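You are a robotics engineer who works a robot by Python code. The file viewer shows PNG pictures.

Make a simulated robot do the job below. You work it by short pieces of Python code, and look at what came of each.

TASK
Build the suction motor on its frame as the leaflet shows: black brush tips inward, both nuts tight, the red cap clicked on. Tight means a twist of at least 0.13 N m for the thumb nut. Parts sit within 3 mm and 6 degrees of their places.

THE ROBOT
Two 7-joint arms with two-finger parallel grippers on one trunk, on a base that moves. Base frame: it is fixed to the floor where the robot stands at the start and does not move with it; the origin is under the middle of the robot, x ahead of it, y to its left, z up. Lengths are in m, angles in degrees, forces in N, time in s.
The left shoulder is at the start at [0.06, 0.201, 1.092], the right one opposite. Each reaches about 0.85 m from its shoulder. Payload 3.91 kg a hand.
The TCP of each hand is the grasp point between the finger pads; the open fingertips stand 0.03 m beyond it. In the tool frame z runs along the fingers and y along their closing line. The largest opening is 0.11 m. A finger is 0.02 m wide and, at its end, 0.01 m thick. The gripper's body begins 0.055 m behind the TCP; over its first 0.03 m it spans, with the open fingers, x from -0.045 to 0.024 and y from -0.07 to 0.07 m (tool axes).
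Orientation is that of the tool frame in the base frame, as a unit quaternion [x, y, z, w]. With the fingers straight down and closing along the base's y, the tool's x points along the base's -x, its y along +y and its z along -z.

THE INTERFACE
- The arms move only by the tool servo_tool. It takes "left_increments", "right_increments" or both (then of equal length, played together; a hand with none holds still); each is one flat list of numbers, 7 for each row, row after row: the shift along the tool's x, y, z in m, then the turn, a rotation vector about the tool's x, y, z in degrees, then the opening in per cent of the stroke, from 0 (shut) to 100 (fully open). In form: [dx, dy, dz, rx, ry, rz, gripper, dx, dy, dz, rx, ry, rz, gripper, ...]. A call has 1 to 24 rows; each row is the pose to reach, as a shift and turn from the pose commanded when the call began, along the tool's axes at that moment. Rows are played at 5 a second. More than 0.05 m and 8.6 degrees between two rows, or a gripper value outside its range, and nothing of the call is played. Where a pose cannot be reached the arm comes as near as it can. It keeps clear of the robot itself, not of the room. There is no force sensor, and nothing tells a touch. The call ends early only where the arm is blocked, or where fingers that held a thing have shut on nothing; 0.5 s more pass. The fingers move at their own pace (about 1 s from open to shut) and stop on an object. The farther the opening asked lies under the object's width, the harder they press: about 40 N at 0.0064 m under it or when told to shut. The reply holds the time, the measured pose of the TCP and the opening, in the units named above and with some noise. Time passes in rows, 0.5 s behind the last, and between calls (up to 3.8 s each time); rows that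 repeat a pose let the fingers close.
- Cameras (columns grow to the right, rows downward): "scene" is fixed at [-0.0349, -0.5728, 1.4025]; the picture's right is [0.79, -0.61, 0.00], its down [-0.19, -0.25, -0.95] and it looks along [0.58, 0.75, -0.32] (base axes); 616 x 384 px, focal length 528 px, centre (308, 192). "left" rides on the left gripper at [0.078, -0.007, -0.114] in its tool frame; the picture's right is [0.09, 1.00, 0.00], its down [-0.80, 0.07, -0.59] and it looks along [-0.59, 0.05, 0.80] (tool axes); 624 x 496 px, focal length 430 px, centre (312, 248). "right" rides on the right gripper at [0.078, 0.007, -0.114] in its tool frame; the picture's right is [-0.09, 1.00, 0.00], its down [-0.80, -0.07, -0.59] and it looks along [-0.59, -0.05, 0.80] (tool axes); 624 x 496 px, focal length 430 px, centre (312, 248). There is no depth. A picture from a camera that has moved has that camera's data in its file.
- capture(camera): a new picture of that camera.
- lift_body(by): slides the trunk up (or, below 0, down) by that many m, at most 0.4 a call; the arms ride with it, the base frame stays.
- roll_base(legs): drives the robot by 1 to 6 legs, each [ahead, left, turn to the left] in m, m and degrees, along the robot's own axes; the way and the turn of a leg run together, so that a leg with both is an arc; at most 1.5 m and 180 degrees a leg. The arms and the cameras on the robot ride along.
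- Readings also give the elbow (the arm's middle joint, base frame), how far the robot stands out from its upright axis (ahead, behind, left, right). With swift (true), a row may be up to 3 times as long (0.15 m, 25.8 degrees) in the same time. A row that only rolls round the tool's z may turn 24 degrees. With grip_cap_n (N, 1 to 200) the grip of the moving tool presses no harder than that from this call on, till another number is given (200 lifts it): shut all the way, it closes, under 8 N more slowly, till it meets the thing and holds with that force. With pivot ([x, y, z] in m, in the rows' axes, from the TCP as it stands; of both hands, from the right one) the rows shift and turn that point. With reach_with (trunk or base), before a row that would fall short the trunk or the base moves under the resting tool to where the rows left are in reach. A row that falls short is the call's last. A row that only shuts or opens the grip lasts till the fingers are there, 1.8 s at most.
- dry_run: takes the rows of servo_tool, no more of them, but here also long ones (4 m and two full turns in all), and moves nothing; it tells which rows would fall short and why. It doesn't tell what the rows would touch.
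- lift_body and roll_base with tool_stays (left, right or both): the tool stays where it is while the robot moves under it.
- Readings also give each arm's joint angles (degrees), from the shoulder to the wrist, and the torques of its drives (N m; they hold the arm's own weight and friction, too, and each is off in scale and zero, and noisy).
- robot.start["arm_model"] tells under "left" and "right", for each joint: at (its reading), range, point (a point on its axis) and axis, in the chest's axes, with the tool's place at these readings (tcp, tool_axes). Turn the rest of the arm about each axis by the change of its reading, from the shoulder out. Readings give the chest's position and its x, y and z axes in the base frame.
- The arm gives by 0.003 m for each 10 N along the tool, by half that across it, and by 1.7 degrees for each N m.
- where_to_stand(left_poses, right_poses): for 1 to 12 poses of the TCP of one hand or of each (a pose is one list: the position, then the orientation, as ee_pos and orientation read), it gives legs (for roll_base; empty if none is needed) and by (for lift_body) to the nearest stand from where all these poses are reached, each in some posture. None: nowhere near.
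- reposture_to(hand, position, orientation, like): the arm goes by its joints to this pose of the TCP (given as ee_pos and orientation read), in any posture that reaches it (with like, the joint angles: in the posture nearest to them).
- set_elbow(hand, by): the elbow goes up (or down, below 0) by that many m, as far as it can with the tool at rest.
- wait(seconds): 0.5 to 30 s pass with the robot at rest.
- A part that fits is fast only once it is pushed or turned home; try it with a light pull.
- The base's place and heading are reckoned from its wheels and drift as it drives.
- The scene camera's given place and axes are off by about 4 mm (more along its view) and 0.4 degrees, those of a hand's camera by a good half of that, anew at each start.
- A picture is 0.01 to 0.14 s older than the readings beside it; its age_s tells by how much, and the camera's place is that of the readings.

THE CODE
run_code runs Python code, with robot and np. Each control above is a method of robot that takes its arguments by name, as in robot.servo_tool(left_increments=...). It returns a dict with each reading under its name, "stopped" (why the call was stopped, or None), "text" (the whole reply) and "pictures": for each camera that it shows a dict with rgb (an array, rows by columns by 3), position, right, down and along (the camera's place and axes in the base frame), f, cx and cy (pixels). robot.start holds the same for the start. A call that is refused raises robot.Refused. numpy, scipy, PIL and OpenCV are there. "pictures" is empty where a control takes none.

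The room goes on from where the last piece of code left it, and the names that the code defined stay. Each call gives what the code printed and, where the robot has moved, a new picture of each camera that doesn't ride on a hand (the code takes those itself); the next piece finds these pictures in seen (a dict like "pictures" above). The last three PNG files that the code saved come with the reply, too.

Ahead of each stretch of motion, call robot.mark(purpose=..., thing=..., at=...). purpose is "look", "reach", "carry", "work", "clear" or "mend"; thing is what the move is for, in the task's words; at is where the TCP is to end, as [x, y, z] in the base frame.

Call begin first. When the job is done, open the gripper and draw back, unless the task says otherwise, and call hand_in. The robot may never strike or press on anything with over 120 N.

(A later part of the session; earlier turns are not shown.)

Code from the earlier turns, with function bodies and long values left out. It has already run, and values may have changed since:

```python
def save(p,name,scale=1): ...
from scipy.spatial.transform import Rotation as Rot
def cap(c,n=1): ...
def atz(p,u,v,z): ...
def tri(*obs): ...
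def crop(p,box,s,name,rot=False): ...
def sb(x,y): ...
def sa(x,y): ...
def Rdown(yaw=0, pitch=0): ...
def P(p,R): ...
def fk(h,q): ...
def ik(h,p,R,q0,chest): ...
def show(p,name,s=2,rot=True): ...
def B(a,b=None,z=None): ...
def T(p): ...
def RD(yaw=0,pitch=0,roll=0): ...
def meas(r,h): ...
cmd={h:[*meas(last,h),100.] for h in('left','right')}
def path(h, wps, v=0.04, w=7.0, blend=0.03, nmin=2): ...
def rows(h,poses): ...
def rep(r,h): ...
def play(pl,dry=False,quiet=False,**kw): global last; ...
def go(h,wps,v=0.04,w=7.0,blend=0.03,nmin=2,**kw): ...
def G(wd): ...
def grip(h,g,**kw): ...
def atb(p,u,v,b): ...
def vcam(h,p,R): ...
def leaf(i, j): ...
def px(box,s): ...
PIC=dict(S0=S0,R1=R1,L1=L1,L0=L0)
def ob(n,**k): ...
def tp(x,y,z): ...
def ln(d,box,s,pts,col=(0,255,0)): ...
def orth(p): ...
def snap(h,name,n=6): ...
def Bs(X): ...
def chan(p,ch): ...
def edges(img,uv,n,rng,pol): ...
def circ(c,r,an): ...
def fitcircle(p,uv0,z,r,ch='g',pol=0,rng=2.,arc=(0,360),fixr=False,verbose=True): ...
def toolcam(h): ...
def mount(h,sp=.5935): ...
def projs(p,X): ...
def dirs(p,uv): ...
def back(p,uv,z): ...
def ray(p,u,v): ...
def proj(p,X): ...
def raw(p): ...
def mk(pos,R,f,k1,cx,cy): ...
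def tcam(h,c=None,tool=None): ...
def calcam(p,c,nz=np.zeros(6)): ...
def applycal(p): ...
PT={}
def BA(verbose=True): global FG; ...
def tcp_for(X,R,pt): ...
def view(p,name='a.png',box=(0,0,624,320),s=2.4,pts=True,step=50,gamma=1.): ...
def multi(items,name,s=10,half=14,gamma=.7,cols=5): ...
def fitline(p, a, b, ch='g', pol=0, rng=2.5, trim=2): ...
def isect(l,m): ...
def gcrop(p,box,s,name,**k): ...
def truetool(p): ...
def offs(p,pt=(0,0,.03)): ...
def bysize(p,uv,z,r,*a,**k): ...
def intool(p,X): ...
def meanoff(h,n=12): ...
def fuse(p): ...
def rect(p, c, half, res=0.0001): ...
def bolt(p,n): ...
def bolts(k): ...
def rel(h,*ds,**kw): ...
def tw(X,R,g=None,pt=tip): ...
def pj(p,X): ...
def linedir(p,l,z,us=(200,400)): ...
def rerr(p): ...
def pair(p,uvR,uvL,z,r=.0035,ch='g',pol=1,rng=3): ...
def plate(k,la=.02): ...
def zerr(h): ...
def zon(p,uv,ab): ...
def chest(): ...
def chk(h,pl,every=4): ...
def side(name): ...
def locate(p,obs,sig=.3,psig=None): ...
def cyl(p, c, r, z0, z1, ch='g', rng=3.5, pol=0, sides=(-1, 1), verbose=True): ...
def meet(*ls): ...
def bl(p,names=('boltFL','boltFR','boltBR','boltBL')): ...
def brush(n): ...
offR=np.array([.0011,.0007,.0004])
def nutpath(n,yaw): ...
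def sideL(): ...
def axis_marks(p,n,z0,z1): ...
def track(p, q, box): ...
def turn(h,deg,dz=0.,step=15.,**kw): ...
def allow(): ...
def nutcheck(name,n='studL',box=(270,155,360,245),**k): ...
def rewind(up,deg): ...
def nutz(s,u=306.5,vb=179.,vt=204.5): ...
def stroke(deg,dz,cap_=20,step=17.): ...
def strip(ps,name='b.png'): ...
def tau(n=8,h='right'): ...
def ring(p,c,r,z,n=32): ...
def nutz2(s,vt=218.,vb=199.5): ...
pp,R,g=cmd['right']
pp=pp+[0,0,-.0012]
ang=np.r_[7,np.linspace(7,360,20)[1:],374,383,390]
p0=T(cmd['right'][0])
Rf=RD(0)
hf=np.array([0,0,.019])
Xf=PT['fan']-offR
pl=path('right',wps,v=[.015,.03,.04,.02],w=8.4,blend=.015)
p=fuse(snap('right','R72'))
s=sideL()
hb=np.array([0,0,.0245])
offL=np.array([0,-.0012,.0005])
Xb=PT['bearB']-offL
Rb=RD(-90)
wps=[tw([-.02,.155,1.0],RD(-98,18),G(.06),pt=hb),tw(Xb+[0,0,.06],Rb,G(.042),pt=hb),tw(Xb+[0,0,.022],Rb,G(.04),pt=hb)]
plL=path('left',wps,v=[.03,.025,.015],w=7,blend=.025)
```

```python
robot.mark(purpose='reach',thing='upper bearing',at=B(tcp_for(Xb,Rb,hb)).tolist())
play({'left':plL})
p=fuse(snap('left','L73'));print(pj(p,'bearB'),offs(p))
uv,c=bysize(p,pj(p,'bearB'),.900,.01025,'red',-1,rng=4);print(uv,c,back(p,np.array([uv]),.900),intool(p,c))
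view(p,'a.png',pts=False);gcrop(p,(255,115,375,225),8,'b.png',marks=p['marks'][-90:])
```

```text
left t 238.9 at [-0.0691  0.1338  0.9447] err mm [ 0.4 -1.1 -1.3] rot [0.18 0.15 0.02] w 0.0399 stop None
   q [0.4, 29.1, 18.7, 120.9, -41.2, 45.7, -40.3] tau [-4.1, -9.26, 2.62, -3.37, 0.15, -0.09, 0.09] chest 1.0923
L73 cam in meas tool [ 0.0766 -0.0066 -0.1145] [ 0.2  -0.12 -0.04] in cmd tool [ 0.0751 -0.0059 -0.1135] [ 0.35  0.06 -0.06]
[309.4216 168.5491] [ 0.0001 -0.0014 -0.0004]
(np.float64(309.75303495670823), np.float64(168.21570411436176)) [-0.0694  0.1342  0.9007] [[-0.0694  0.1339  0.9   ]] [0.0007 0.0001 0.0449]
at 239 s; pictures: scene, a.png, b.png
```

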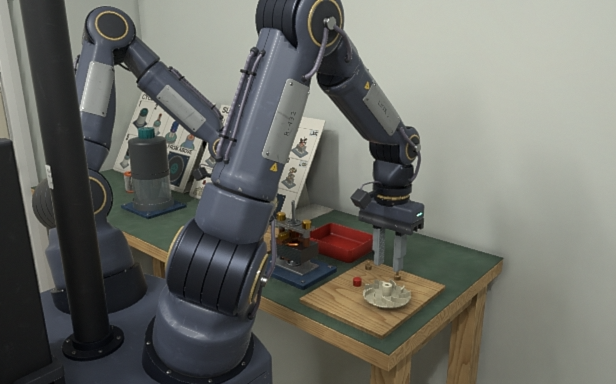

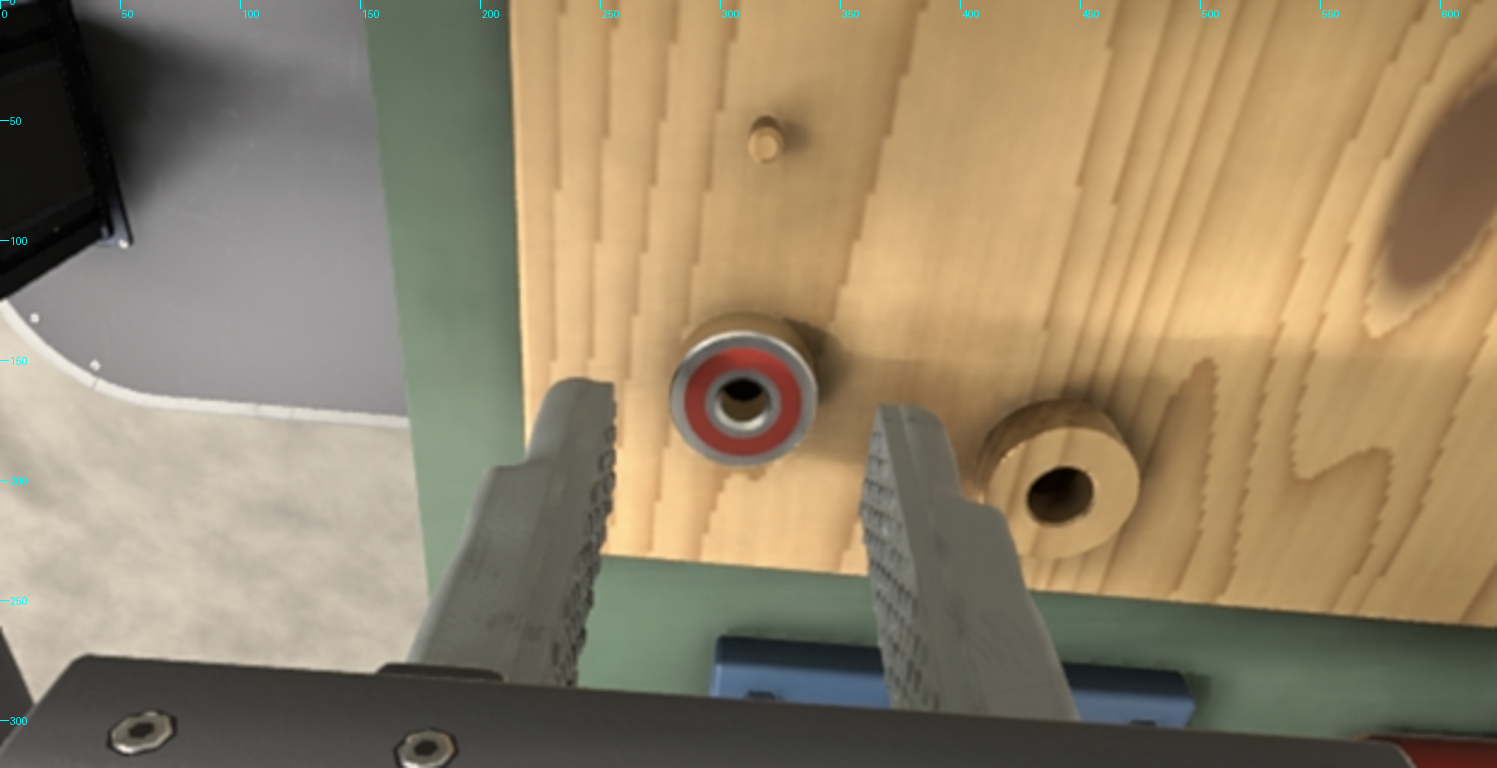

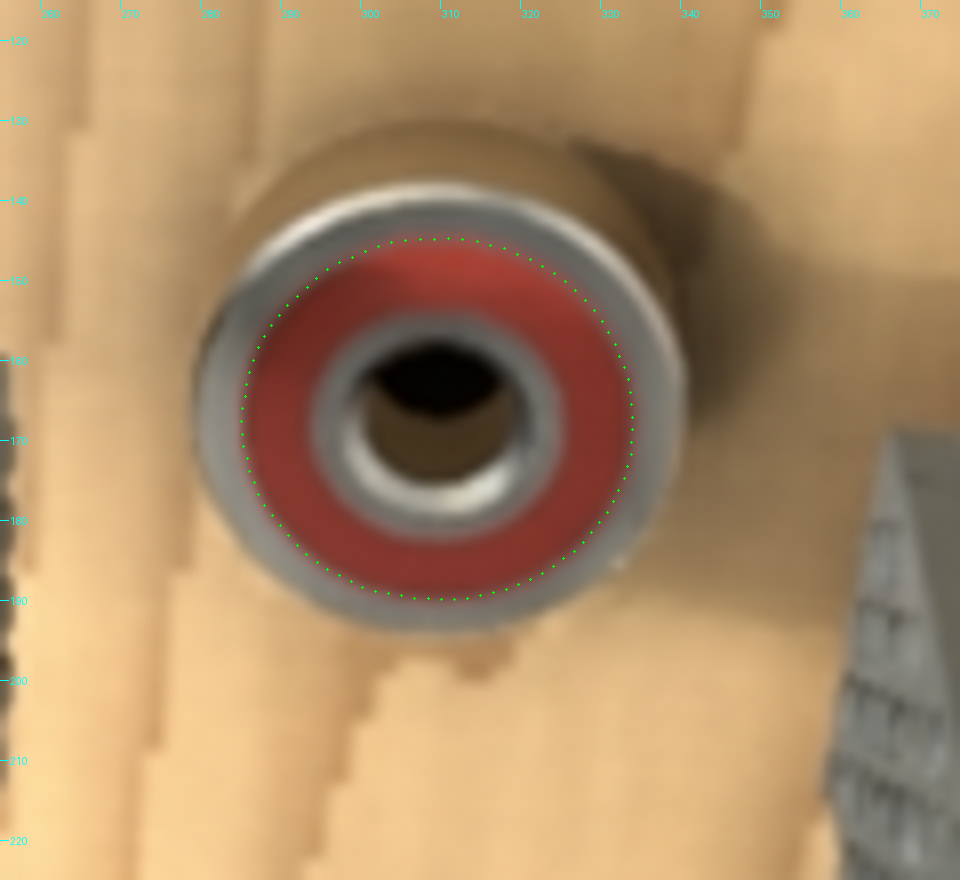

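```python
R=cmd['left'][1];p1=T(cmd['left'][0]+R.apply([.0004,0,.0203]))
pl=path('left',[(p1,None,G(.036))],v=.01);pl.append((pl[-1][0],pl[-1][1],0))
play({'left':pl},grip_cap_n=20)
p=snap('left','L74');p['contact']=True;fuse(p)
uv,c=bysize(p,pj(p,'bearB'),.900,.01025,'red',-1,rng=4);print(uv,c,intool(p,c),intool(p,back(p,np.array([uv]),.900)[0]))
gcrop(p,(250,130,370,240),8,'b.png',marks=p['marks'][-90:])
```

```text
left t 240.9 at [-0.0696  0.1348  0.9275] err mm [-0.1 -0.5  1.8] rot [-0.07  0.09  0.02] w 0.0252 stop None
   q [0.0, 31.6, 16.7, 121.8, -44.3, 42.2, -38.2] tau [-3.54, -9.15, 2.8, -3.13, 0.21, 0.04, 0.06] chest 1.0923
L74 cam in meas tool [ 0.0766 -0.0065 -0.1133] [-0.13 -0.21 -0.  ] in cmd tool [ 0.0763 -0.0064 -0.115 ] [-0.05 -0.28 -0.02]
(np.float64(309.2164666471193), np.float64(191.76704869302253)) [-0.0692  0.1337  0.901 ] [-0.0002  0.      0.0263] [-0.0007  0.0001  0.0273]
at 241 s; pictures: scene, b.png
```

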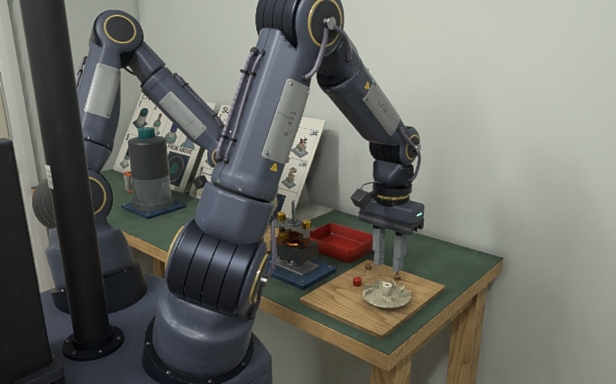

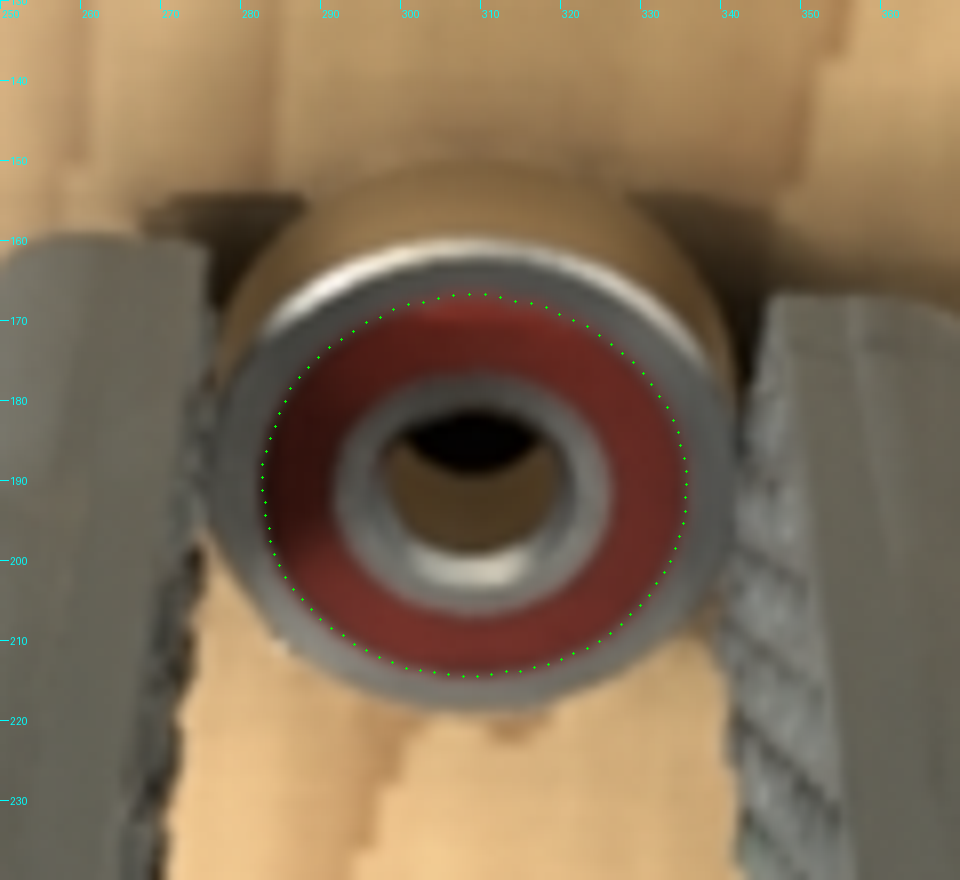

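```python
hb=np.array([-.0004,0,.0266]);PT['shaft']=np.array([-.0154,-.0075,1.041]);PT['nutL']=np.array([-.0154,.0281,1.004]);PT['nutR']=np.array([-.0156,-.0438,1.004])
offL=np.array([.0003,-.001,.0004]);X=PT['shaft']-offL+[0,0,.0105]
p0=T(cmd['left'][0])
robot.mark(purpose='carry',thing='upper bearing',at=B(tcp_for(np.r_[X[:2],.9995],Rb,hb)).tolist())
wps=[(p0+[0,0,.05],None,None),tw([-.05,.085,1.066],Rb,pt=hb),tw(X+[0,0,.02],Rb,pt=hb),tw(X+[0,0,.0035],Rb,pt=hb)]
pl=path('left',wps,v=[.018,.03,.028,.008],blend=.03);chk('left',pl,2)
play({'left':pl})
p=fuse(snap('left','L75'));print(offs(p,hb),rerr(p))
a,R=truetool(p);zt=T(a+R.apply(hb))[2]
uv,c=bysize(p,(309.2,191.8),zt,.01025,'red',-1,rng=3);print(uv,c,intool(p,c))
view(p,'a.png',pts=False);gcrop(p,(250,100,370,240),7,'b.png',marks=axis_marks(p,'shaft',.989,1.042))
```

```text
0 [-0.0695  0.1353  0.9344] [  0.  30.  17. 122. -43.  44. -39.] 0.0 [-0.21  0.3   1.37]
2 [-0.0687  0.1331  0.9729] [  1.  25.  21. 120. -37.  50. -43.] 0.0 [-0.23  0.31  1.38]
4 [-0.0623  0.1168  1.0191] [ -1.  22.  24. 115. -32.  58. -45.] 0.0 [-0.25  0.3   1.39]
6 [-0.0534  0.094   1.0714] [ -5.  21.  27. 107. -28.  68. -45.] 0.0 [-0.26  0.3   1.39]
8 [-0.0383  0.0543  1.0943] [-10.  25.  28.  99. -29.  73. -41.] 0.0 [-0.23  0.28  1.39]
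10 [-0.0203  0.0063  1.0961] [-16.  33.  27.  91. -30.  76. -37.] 0.0 [-0.2   0.25  1.38]
12 [-0.0157 -0.0061  1.0851] [-17.  35.  27.  90. -31.  75. -35.] 0.0 [-0.19  0.24  1.37]
13 [-0.0157 -0.0061  1.0812] [-17.  36.  27.  90. -31.  74. -35.] 0.0 [-0.19  0.24  1.37]
left t 244.2 at [-0.0155 -0.0082  1.0797] err mm [ 0.2 -2.1 -1.5] rot [-0.16  0.02  0.18] w 0.025 stop None
   q [-16.4, 36.0, 28.5, 90.1, -32.3, 74.7, -34.3] tau [-4.4, -11.7, 3.46, -4.86, 0.19, -0.03, 0.06] chest 1.0931
L75 cam in meas tool [ 0.0782 -0.0062 -0.1153] [-0.02 -0.08  0.13] in cmd tool [ 0.0764 -0.0062 -0.1136] [-0.01 -0.25 -0.06]
[ 0.0003 -0.0017 -0.0003] [-0.1717 -0.017   0.147 ]
(np.float64(309.13775420237374), np.float64(191.5138300017326)) [-0.0154 -0.0083  1.0538] [-0.0005  0.      0.0271]
at 244 s; pictures: scene, a.png, b.png
```

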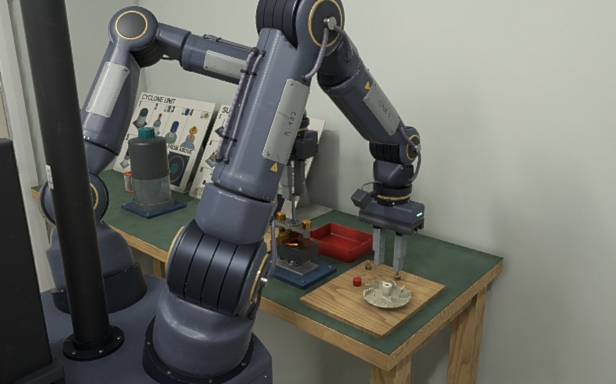

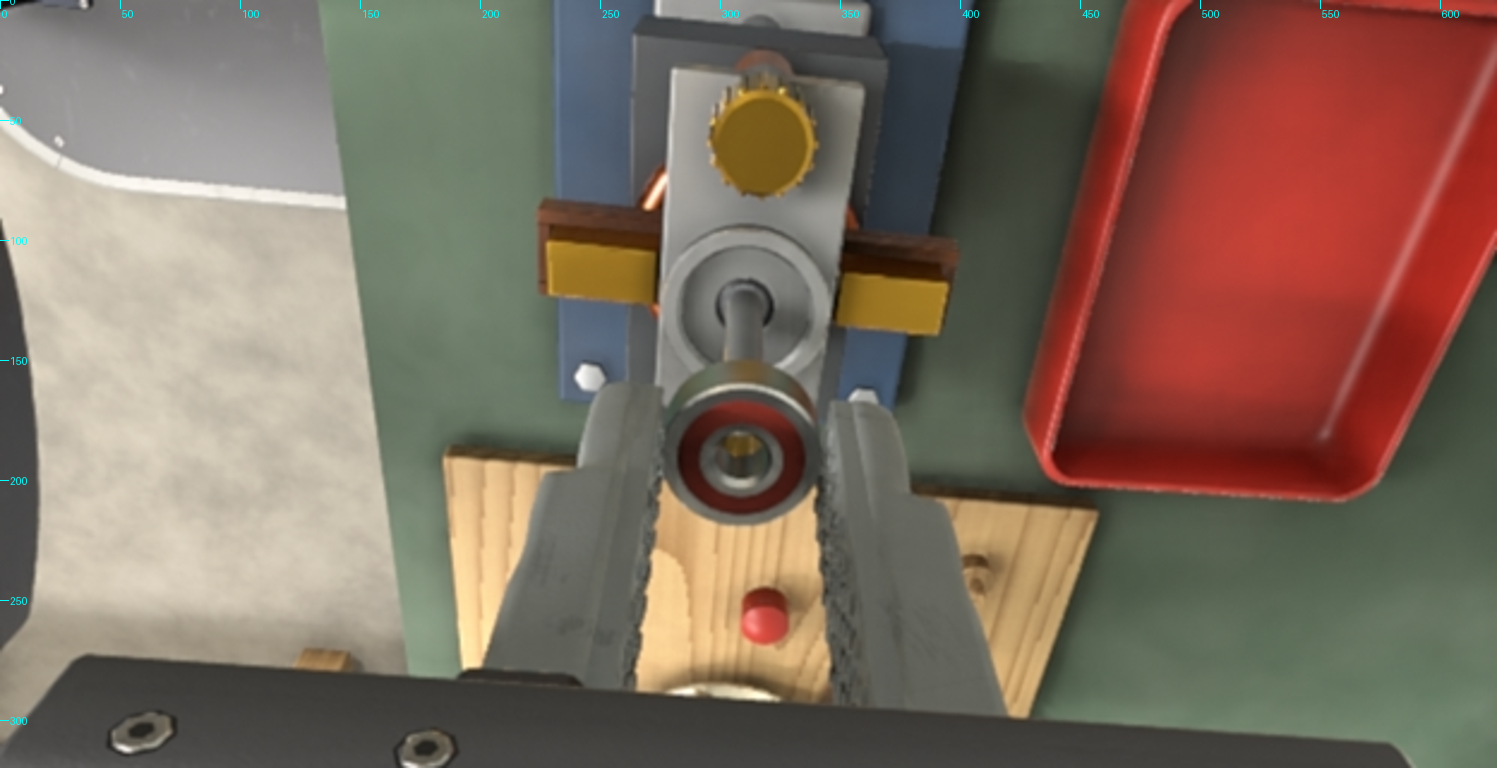

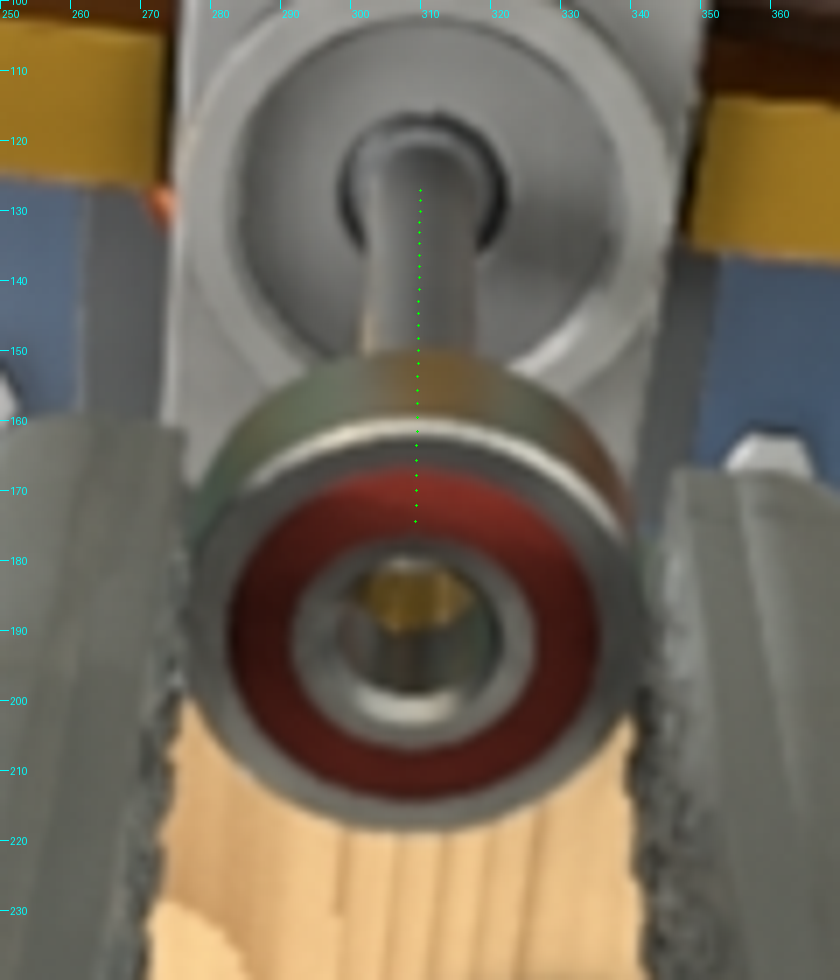

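```python
p=PIC['L75'];p['marks']=[]
uvn,cn,rr=fitcircle(p,pj(p,'nutL'),1.004,.008,'yel',-1,rng=2.5,arc=(-10,190))
uvn2,cn2,rr=fitcircle(p,pj(p,'nutL'),1.003,.009,'yel',-1,rng=2.5,arc=(180,360))
print(bl(p,['boltFR']),pj(p,'boltFR'))
cyl(p,PT['shaft'],.004,.996,1.010,rng=2)
fitcircle(p,(310,127),.989,.0062,'g',1,rng=2,arc=(-30,210))
print('plate corners',back(p,np.array([[279.5,28.7],[359.8,35.2]]),.989))
gcrop(p,(270,15,370,145),8,'a.png',marks=p['marks']+ring(p,PT['nutL'],.008,1.004,16))
```

```text
circle [-0.0151  0.0275  1.004 ] d 18.92 mad 0.074 uv [317.76  61.52]
circle [-0.0149  0.0279  1.003 ] d 18.41 mad 0.092 uv [318.29  60.02]
{'boltFR': (np.float64(245.61602162707604), np.float64(157.51936285875558))} [245.5233 157.1414]
cyl z 1.003 shift mm [0.12 0.01] d 7.38
circle [-0.0152 -0.0078  0.989 ] d 12.38 mad 0.046 uv [310.3  127.91]
plate corners [[-0.0329  0.0361  0.989 ]
 [ 0.003   0.0367  0.989 ]]
at 244 s; pictures: a.png
```

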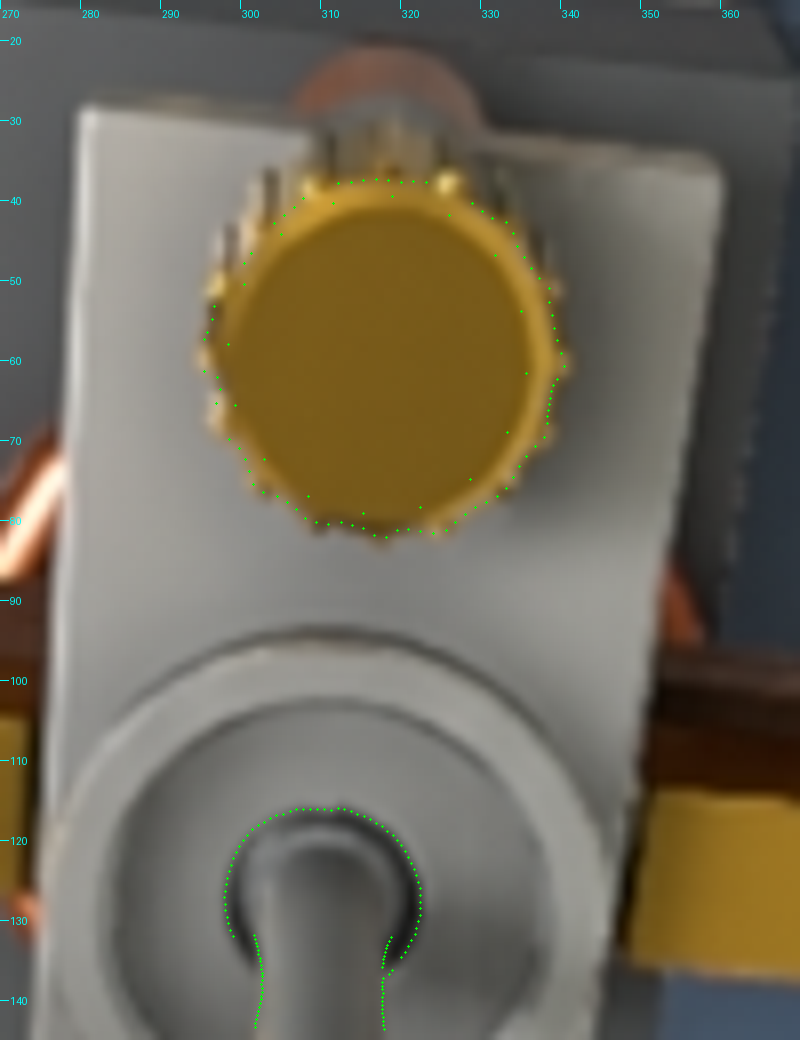

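```python
rel('left',[.0001,.0007,-.002],[.0001,.0007,-.013],v=.004)
p=snap('left','L76');p['contact']=True;fuse(p)
a,R=truetool(p);zt=T(a+R.apply(hb))[2]
uv,c=bysize(p,(309.2,191.8),zt,.01025,'red',-1,rng=3);print(uv,c,intool(p,c))
gcrop(p,(250,100,370,240),7,'b.png')
```

```text
left t 245.6 at [-0.0146 -0.0067  1.0673] err mm [ 1.  -1.3 -0.9] rot [-0.16  0.02  0.18] w 0.025 stop None
   q [-16.0, 36.8, 28.0, 91.4, -32.9, 72.7, -34.0] tau [-4.24, -10.9, 3.18, -4.72, 0.05, -0.05, 0.01] chest 1.0931
L76 cam in meas tool [ 0.0773 -0.0069 -0.1154] [ 0.09 -0.07  0.13] in cmd tool [ 0.0763 -0.0061 -0.1143] [ 0.11 -0.23 -0.06]
(np.float64(309.1676998638712), np.float64(191.50888243140446)) [-0.0147 -0.0077  1.0409] [-0.0005  0.      0.0271]
at 246 s; pictures: scene, b.png
```

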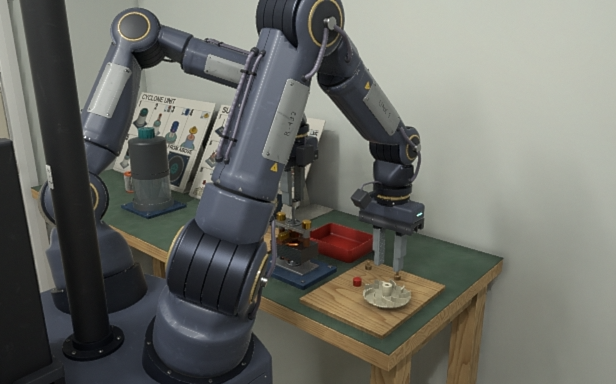

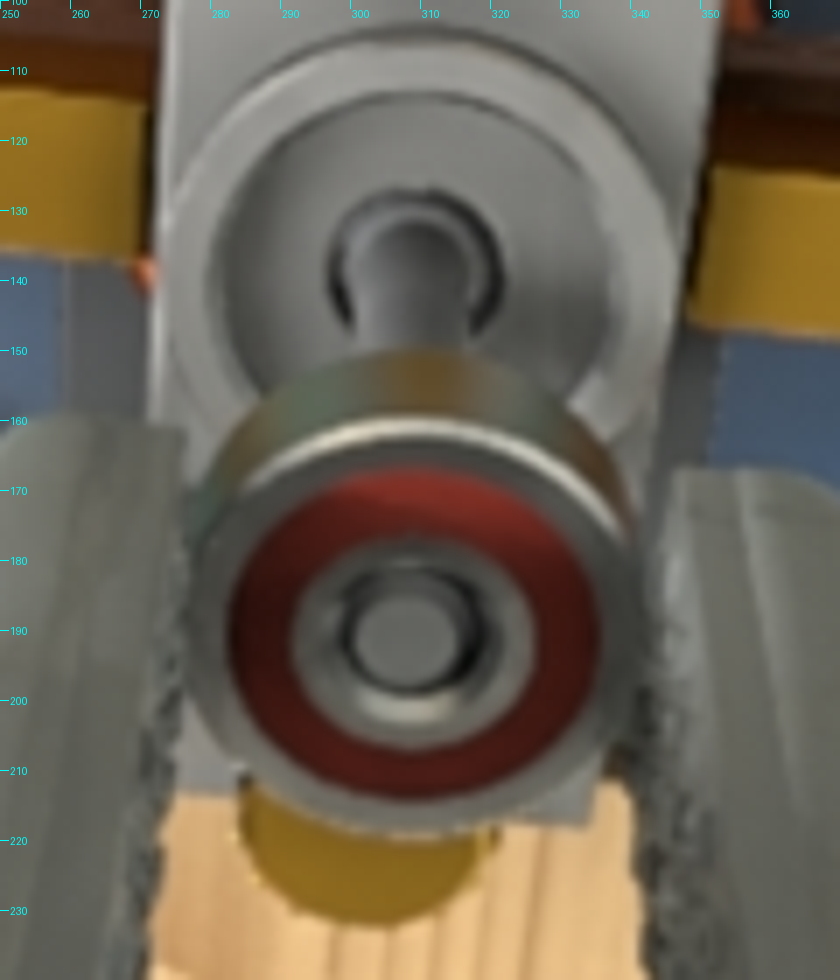

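```python
rel('left',[-.0002,0,-.035],[-.0002,0,-.0435],v=[.012,.004])
p=snap('left','L77');p['contact']=True;fuse(p)
a,R=truetool(p);zt=T(a+R.apply(hb))[2]
uv,c=bysize(p,(309.2,191.8),zt,.01025,'red',-1,rng=3,arc=(-40,220));print(uv,c,intool(p,c))
view(p,'a.png',pts=False)
sc=cap('scene',6);gcrop(sc,(255,195,335,275),10,'b.png')
```

```text
left t 247.4 at [-0.0164 -0.0073  1.0262] err mm [-0.6 -1.9  1.5] rot [-0.09 -0.07  0.18] w 0.025 stop None
   q [-15.6, 39.8, 26.1, 95.1, -35.4, 66.3, -32.1] tau [-4.99, -11.08, 3.13, -3.68, 0.18, -0.12, 0.11] chest 1.0932
L77 cam in meas tool [ 0.0774 -0.0055 -0.1137] [-0.03 -0.12  0.14] in cmd tool [ 0.0757 -0.0065 -0.1151] [-0.1  -0.21 -0.05]
(np.float64(309.1676520210221), np.float64(191.38652251746112)) [-0.0156 -0.0084  0.9986] [-0.0007  0.      0.0275]
at 247 s; pictures: scene, a.png, b.png
```

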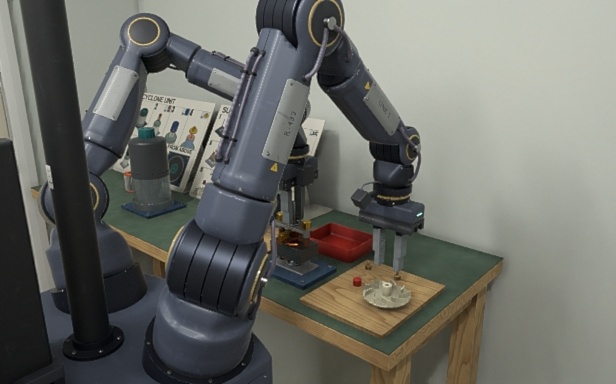

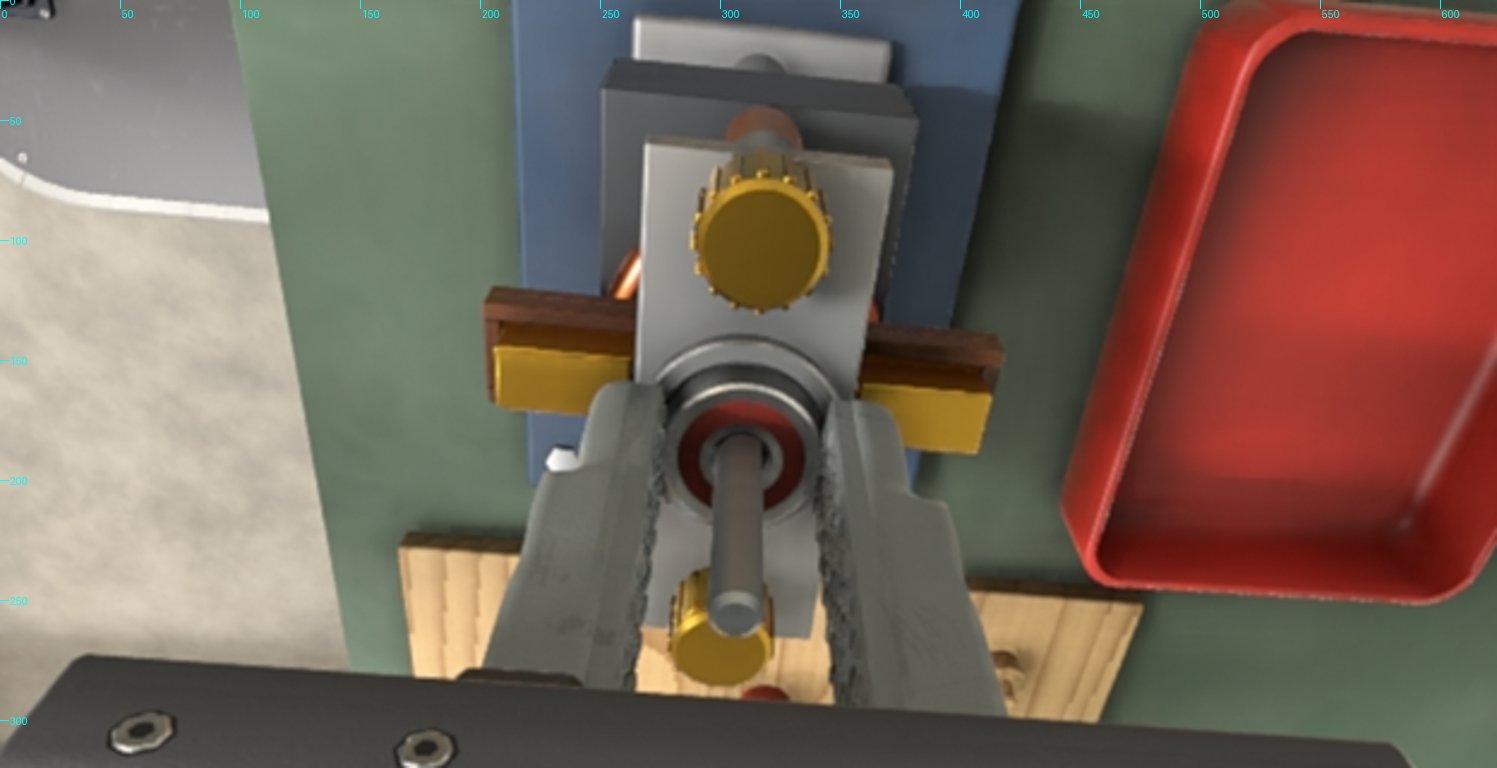

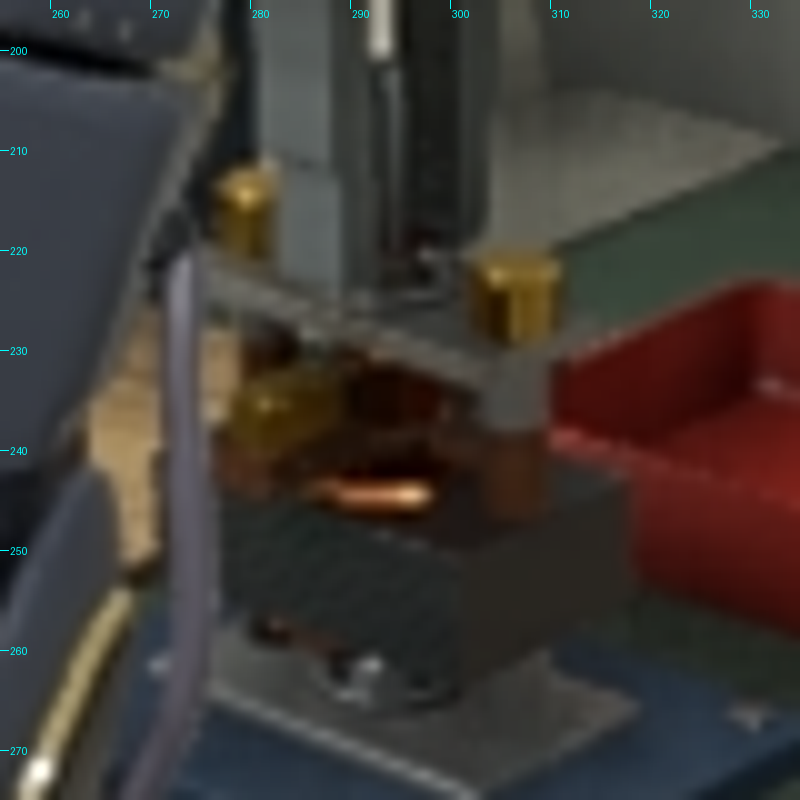

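```python
Ps=np.array([.04,.138,1.045]);Rs_=RD(-111,50)
robot.mark(purpose='clear',thing='upper bearing',at=B(Ps).tolist())
grip('left',G(.04))
p=fuse(snap('left','L78'))
uv,c=bysize(p,(309.2,191.8),.999,.01025,'red',-1,rng=3,arc=(-40,220));print(uv,c,intool(p,c))
gcrop(p,(250,110,370,250),7,'b.png')
p0=T(cmd['left'][0])
wps=[(p0+[0,0.002,.025],None,G(.05)),([-.008,.05,1.062],RD(-95,14),G(.065)),(Ps,Rs_,G(.08))]
plL=path('left',wps,v=[.015,.025,.03],w=7,blend=.02);chk('left',plL,2);play({'left':plL},dry=True)
```

```text
left t 248.1 at [-0.0177 -0.0087  1.026 ] err mm [-1.9 -3.3  1.3] rot [0.   0.   0.18] w 0.0397 stop None
   q [-15.6, 39.8, 26.1, 95.2, -35.4, 66.3, -32.1] tau [-4.73, -11.39, 3.47, -4.8, 0.16, 0.01, 0.04] chest 1.0931
L78 cam in meas tool [ 0.0789 -0.0039 -0.1135] [-0.01 -0.25  0.15] in cmd tool [ 0.0756 -0.0061 -0.1148] [-0.02 -0.25 -0.03]
(np.float64(310.1092552498889), np.float64(192.1101064755763)) [-0.0155 -0.0082  0.9986] [-0.0006  0.0004  0.0268]
0 [-0.0158 -0.0048  1.0318] [-15.  39.  26.  95. -35.  67. -33.] 0.0 [-0.17  0.24  1.36]
2 [-0.0133  0.0137  1.0536] [-10.  35.  29.  96. -31.  67. -40.] 0.0 [-0.19  0.26  1.37]
4 [-0.0047  0.054   1.0601] [  6.  30.  35.  99. -22.  61. -58.] 0.0 [-0.21  0.32  1.36]
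6 [0.0116 0.0859 1.0551] [ 20.  33.  40.  95. -13.  63. -77.] 0.0 [-0.2   0.36  1.34]
8 [0.0278 0.1157 1.0493] [ 30.  40.  45.  89.  -7.  69. -92.] 0.0 [-0.19  0.39  1.3 ]
10 [0.04  0.138 1.045] [  34.   47.   47.   82.   -3.   77. -100.] 0.0 [-0.18  0.41  1.26]
every row is in reach
at 248 s; pictures: scene, b.png
```

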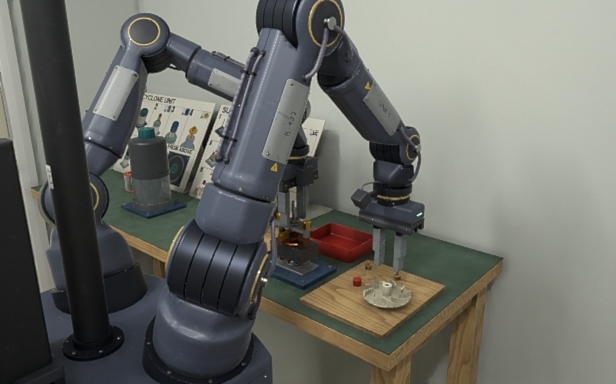

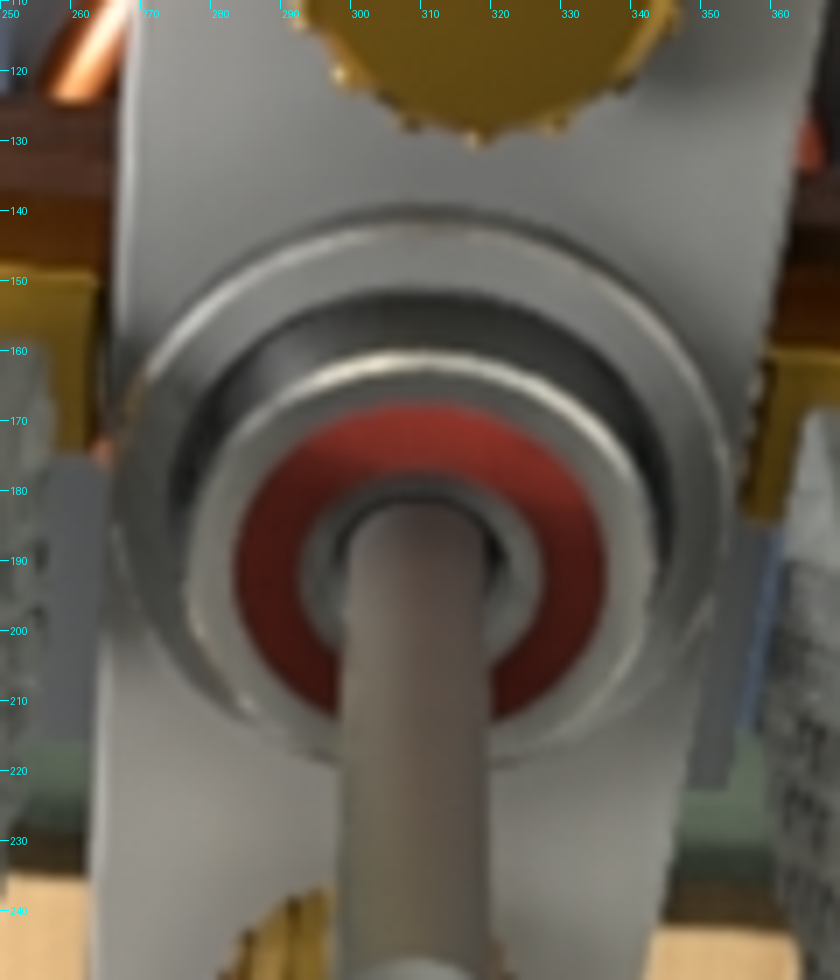

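```python
play({'left':plL})
s=fuse(snap('left','L79'));L79=s
def sideL():
    p=cap('left',6);p['hand']='left';raw(p);p['tool']=L79['tool'];p['nz']=L79.get('nz',np.zeros(6));return applycal(p)
gcrop(s,(230,120,390,290),6,'a.png',marks=[pj(s,'shaft')]+ring(s,PT['shaft'],.013,.999,24)+ring(s,PT['nutL'],.008,1.004,16)+ring(s,PT['nutR'],.008,1.004,16))
p=fuse(snap('right','R80'))
uv,c,rr=fitcircle(p,pj(p,'fan'),.9216,.009,'g',-1,rng=2.5)
uv,ci,rr=fitcircle(p,pj(p,'fan'),.9216,.0043,'g',1,rng=2.5)
for z in(.897,.901,.905):
    fitcircle(p,pj(p,np.r_[c[:2],z]),z,.045,'yel',1,rng=6,arc=(100,260))
print(intool(p,c))
gcrop(p,(200,10,500,225),4.8,'b.png',marks=p['marks'])
```

```text
left t 250.8 at [0.0405 0.1371 1.0461] err mm [ 0.5 -0.9  1.1] rot [-0.22  0.04 -0.12] w 0.079 stop None
   q [33.6, 45.7, 45.8, 82.6, -2.2, 76.8, -101.1] tau [-5.7, -14.21, 5.06, -2.84, 0.9, 0.01, 0.15] chest 1.0917
L79 cam in meas tool [ 0.0774 -0.0059 -0.1146] [ 0.08 -0.09 -0.12] in cmd tool [ 0.0766 -0.0048 -0.1144] [ 0.14 -0.31 -0.02]
R80 cam in meas tool [ 0.0774  0.0083 -0.114 ] [ 0.11 -0.07 -0.06] in cmd tool [ 0.0763  0.0075 -0.114 ] [-0.02  0.04  0.02]
circle [-0.0062 -0.2374  0.9216] d 17.89 mad 0.048 uv [308.96 143.78]
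circle [-0.0062 -0.2374  0.9216] d 8.02 mad 0.043 uv [308.93 143.63]
circle [-0.0046 -0.2376  0.897 ] d 91.81 mad 0.076 uv [309.07 126.91]
circle [-0.0062 -0.2374  0.901 ] d 89.99 mad 0.078 uv [309.08 126.86]
circle [-0.0077 -0.2373  0.905 ] d 88.20 mad 0.068 uv [309.08 126.87]
[-0.0002  0.0002  0.0687]
at 251 s; pictures: scene, a.png, b.png
```

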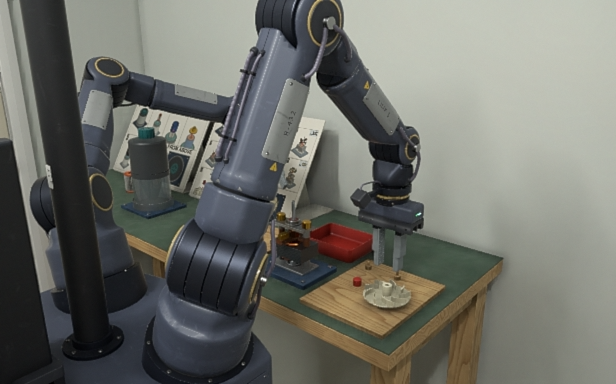

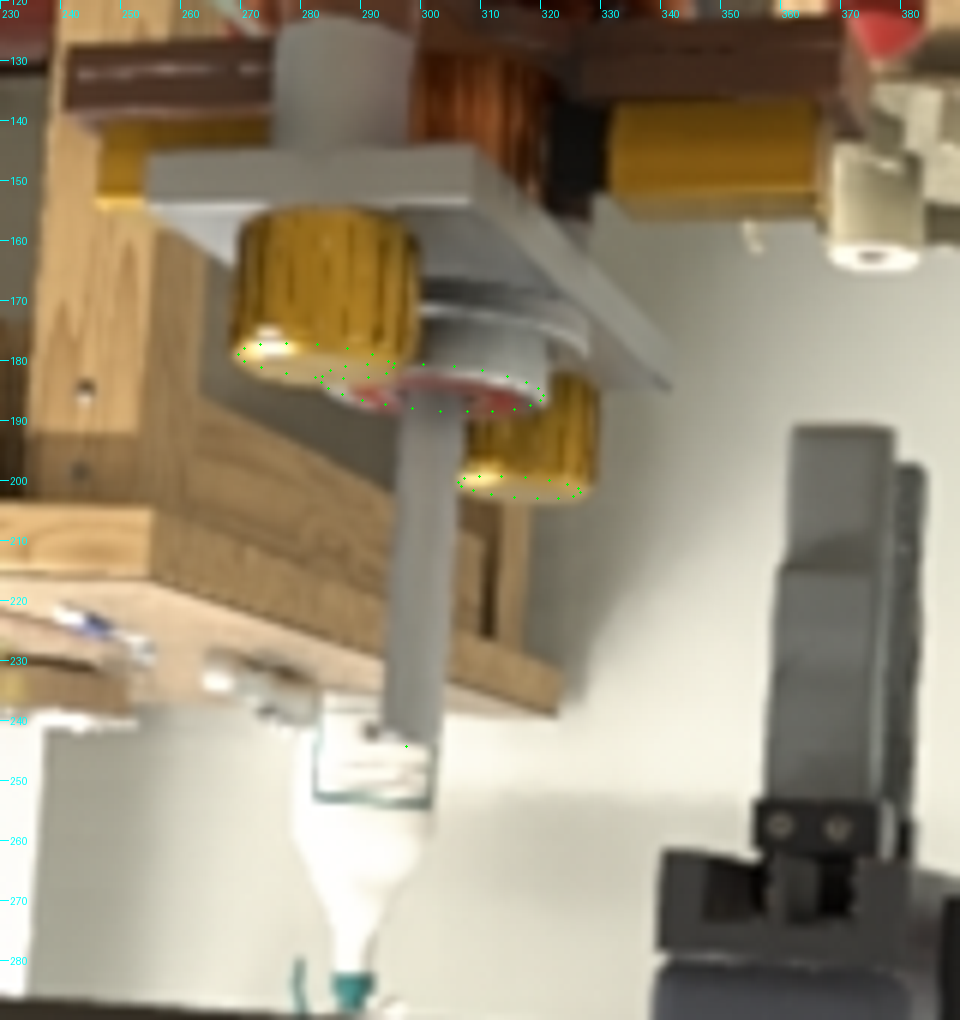

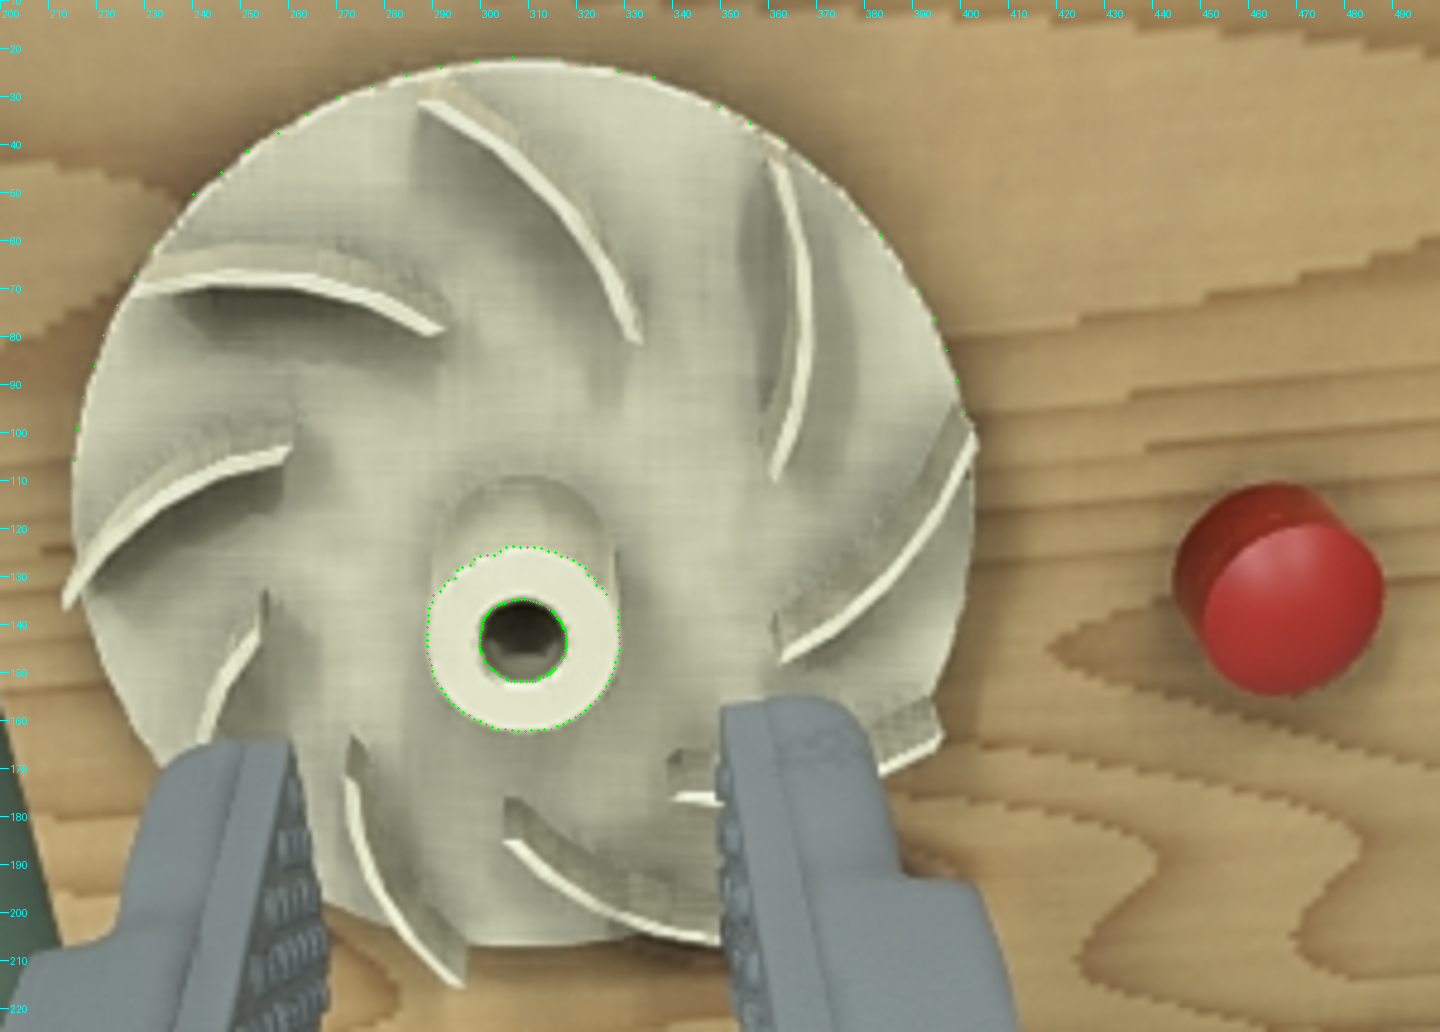

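```python
PT['fan']=c.copy()
bb=back(p,np.array([[306.5,176.5]]),.903)[0];print(bb,np.linalg.norm(bb[:2]-c[:2]),zon(p,(306.5,185),bb[:2]))
hf=np.array([0,0,.0215]);R=cmd['right'][1]
p1=T(cmd['right'][0]+R.apply(intool(p,c)-hf))
robot.mark(purpose='reach',thing='fan',at=B(p1).tolist())
go('right',[(p1,None,G(.028))],v=.014)
p=fuse(snap('right','R81'))
uv,c=bysize(p,pj(p,'fan'),.9216,.00897,'g',-1,rng=4);print(uv,c,intool(p,c),intool(p,back(p,np.array([uv]),.9216)[0]))
gcrop(p,(180,40,440,280),4,'b.png',marks=p['marks'][-90:])
```

```text
[ 0.0191 -0.2411  0.903 ] 0.025495557371219734 [ 0.0191 -0.241   0.9122]
right t 252.1 at [-0.0066 -0.2387  0.9432] err mm [ 0.8 -0.9  0.2] rot [ 0.02  0.23 -0.08] w 0.0273 stop None
   q [-25.3, 33.1, -35.6, 109.2, -2.2, 41.0, -3.7] tau [-3.98, -12.27, 0.47, -4.02, 0.07, 0.0, -0.06] chest 1.0917
R81 cam in meas tool [ 0.077   0.0089 -0.114 ] [ 0.04 -0.11 -0.04] in cmd tool [ 0.0757  0.0081 -0.1145] [0.02 0.12 0.04]
(np.float64(307.29602354854416), np.float64(193.36926830626436)) [-0.0067 -0.2376  0.9208] [ 0.0006 -0.0001  0.0224] [ 0.001  -0.      0.0217]
at 252 s; pictures: scene, b.png
```

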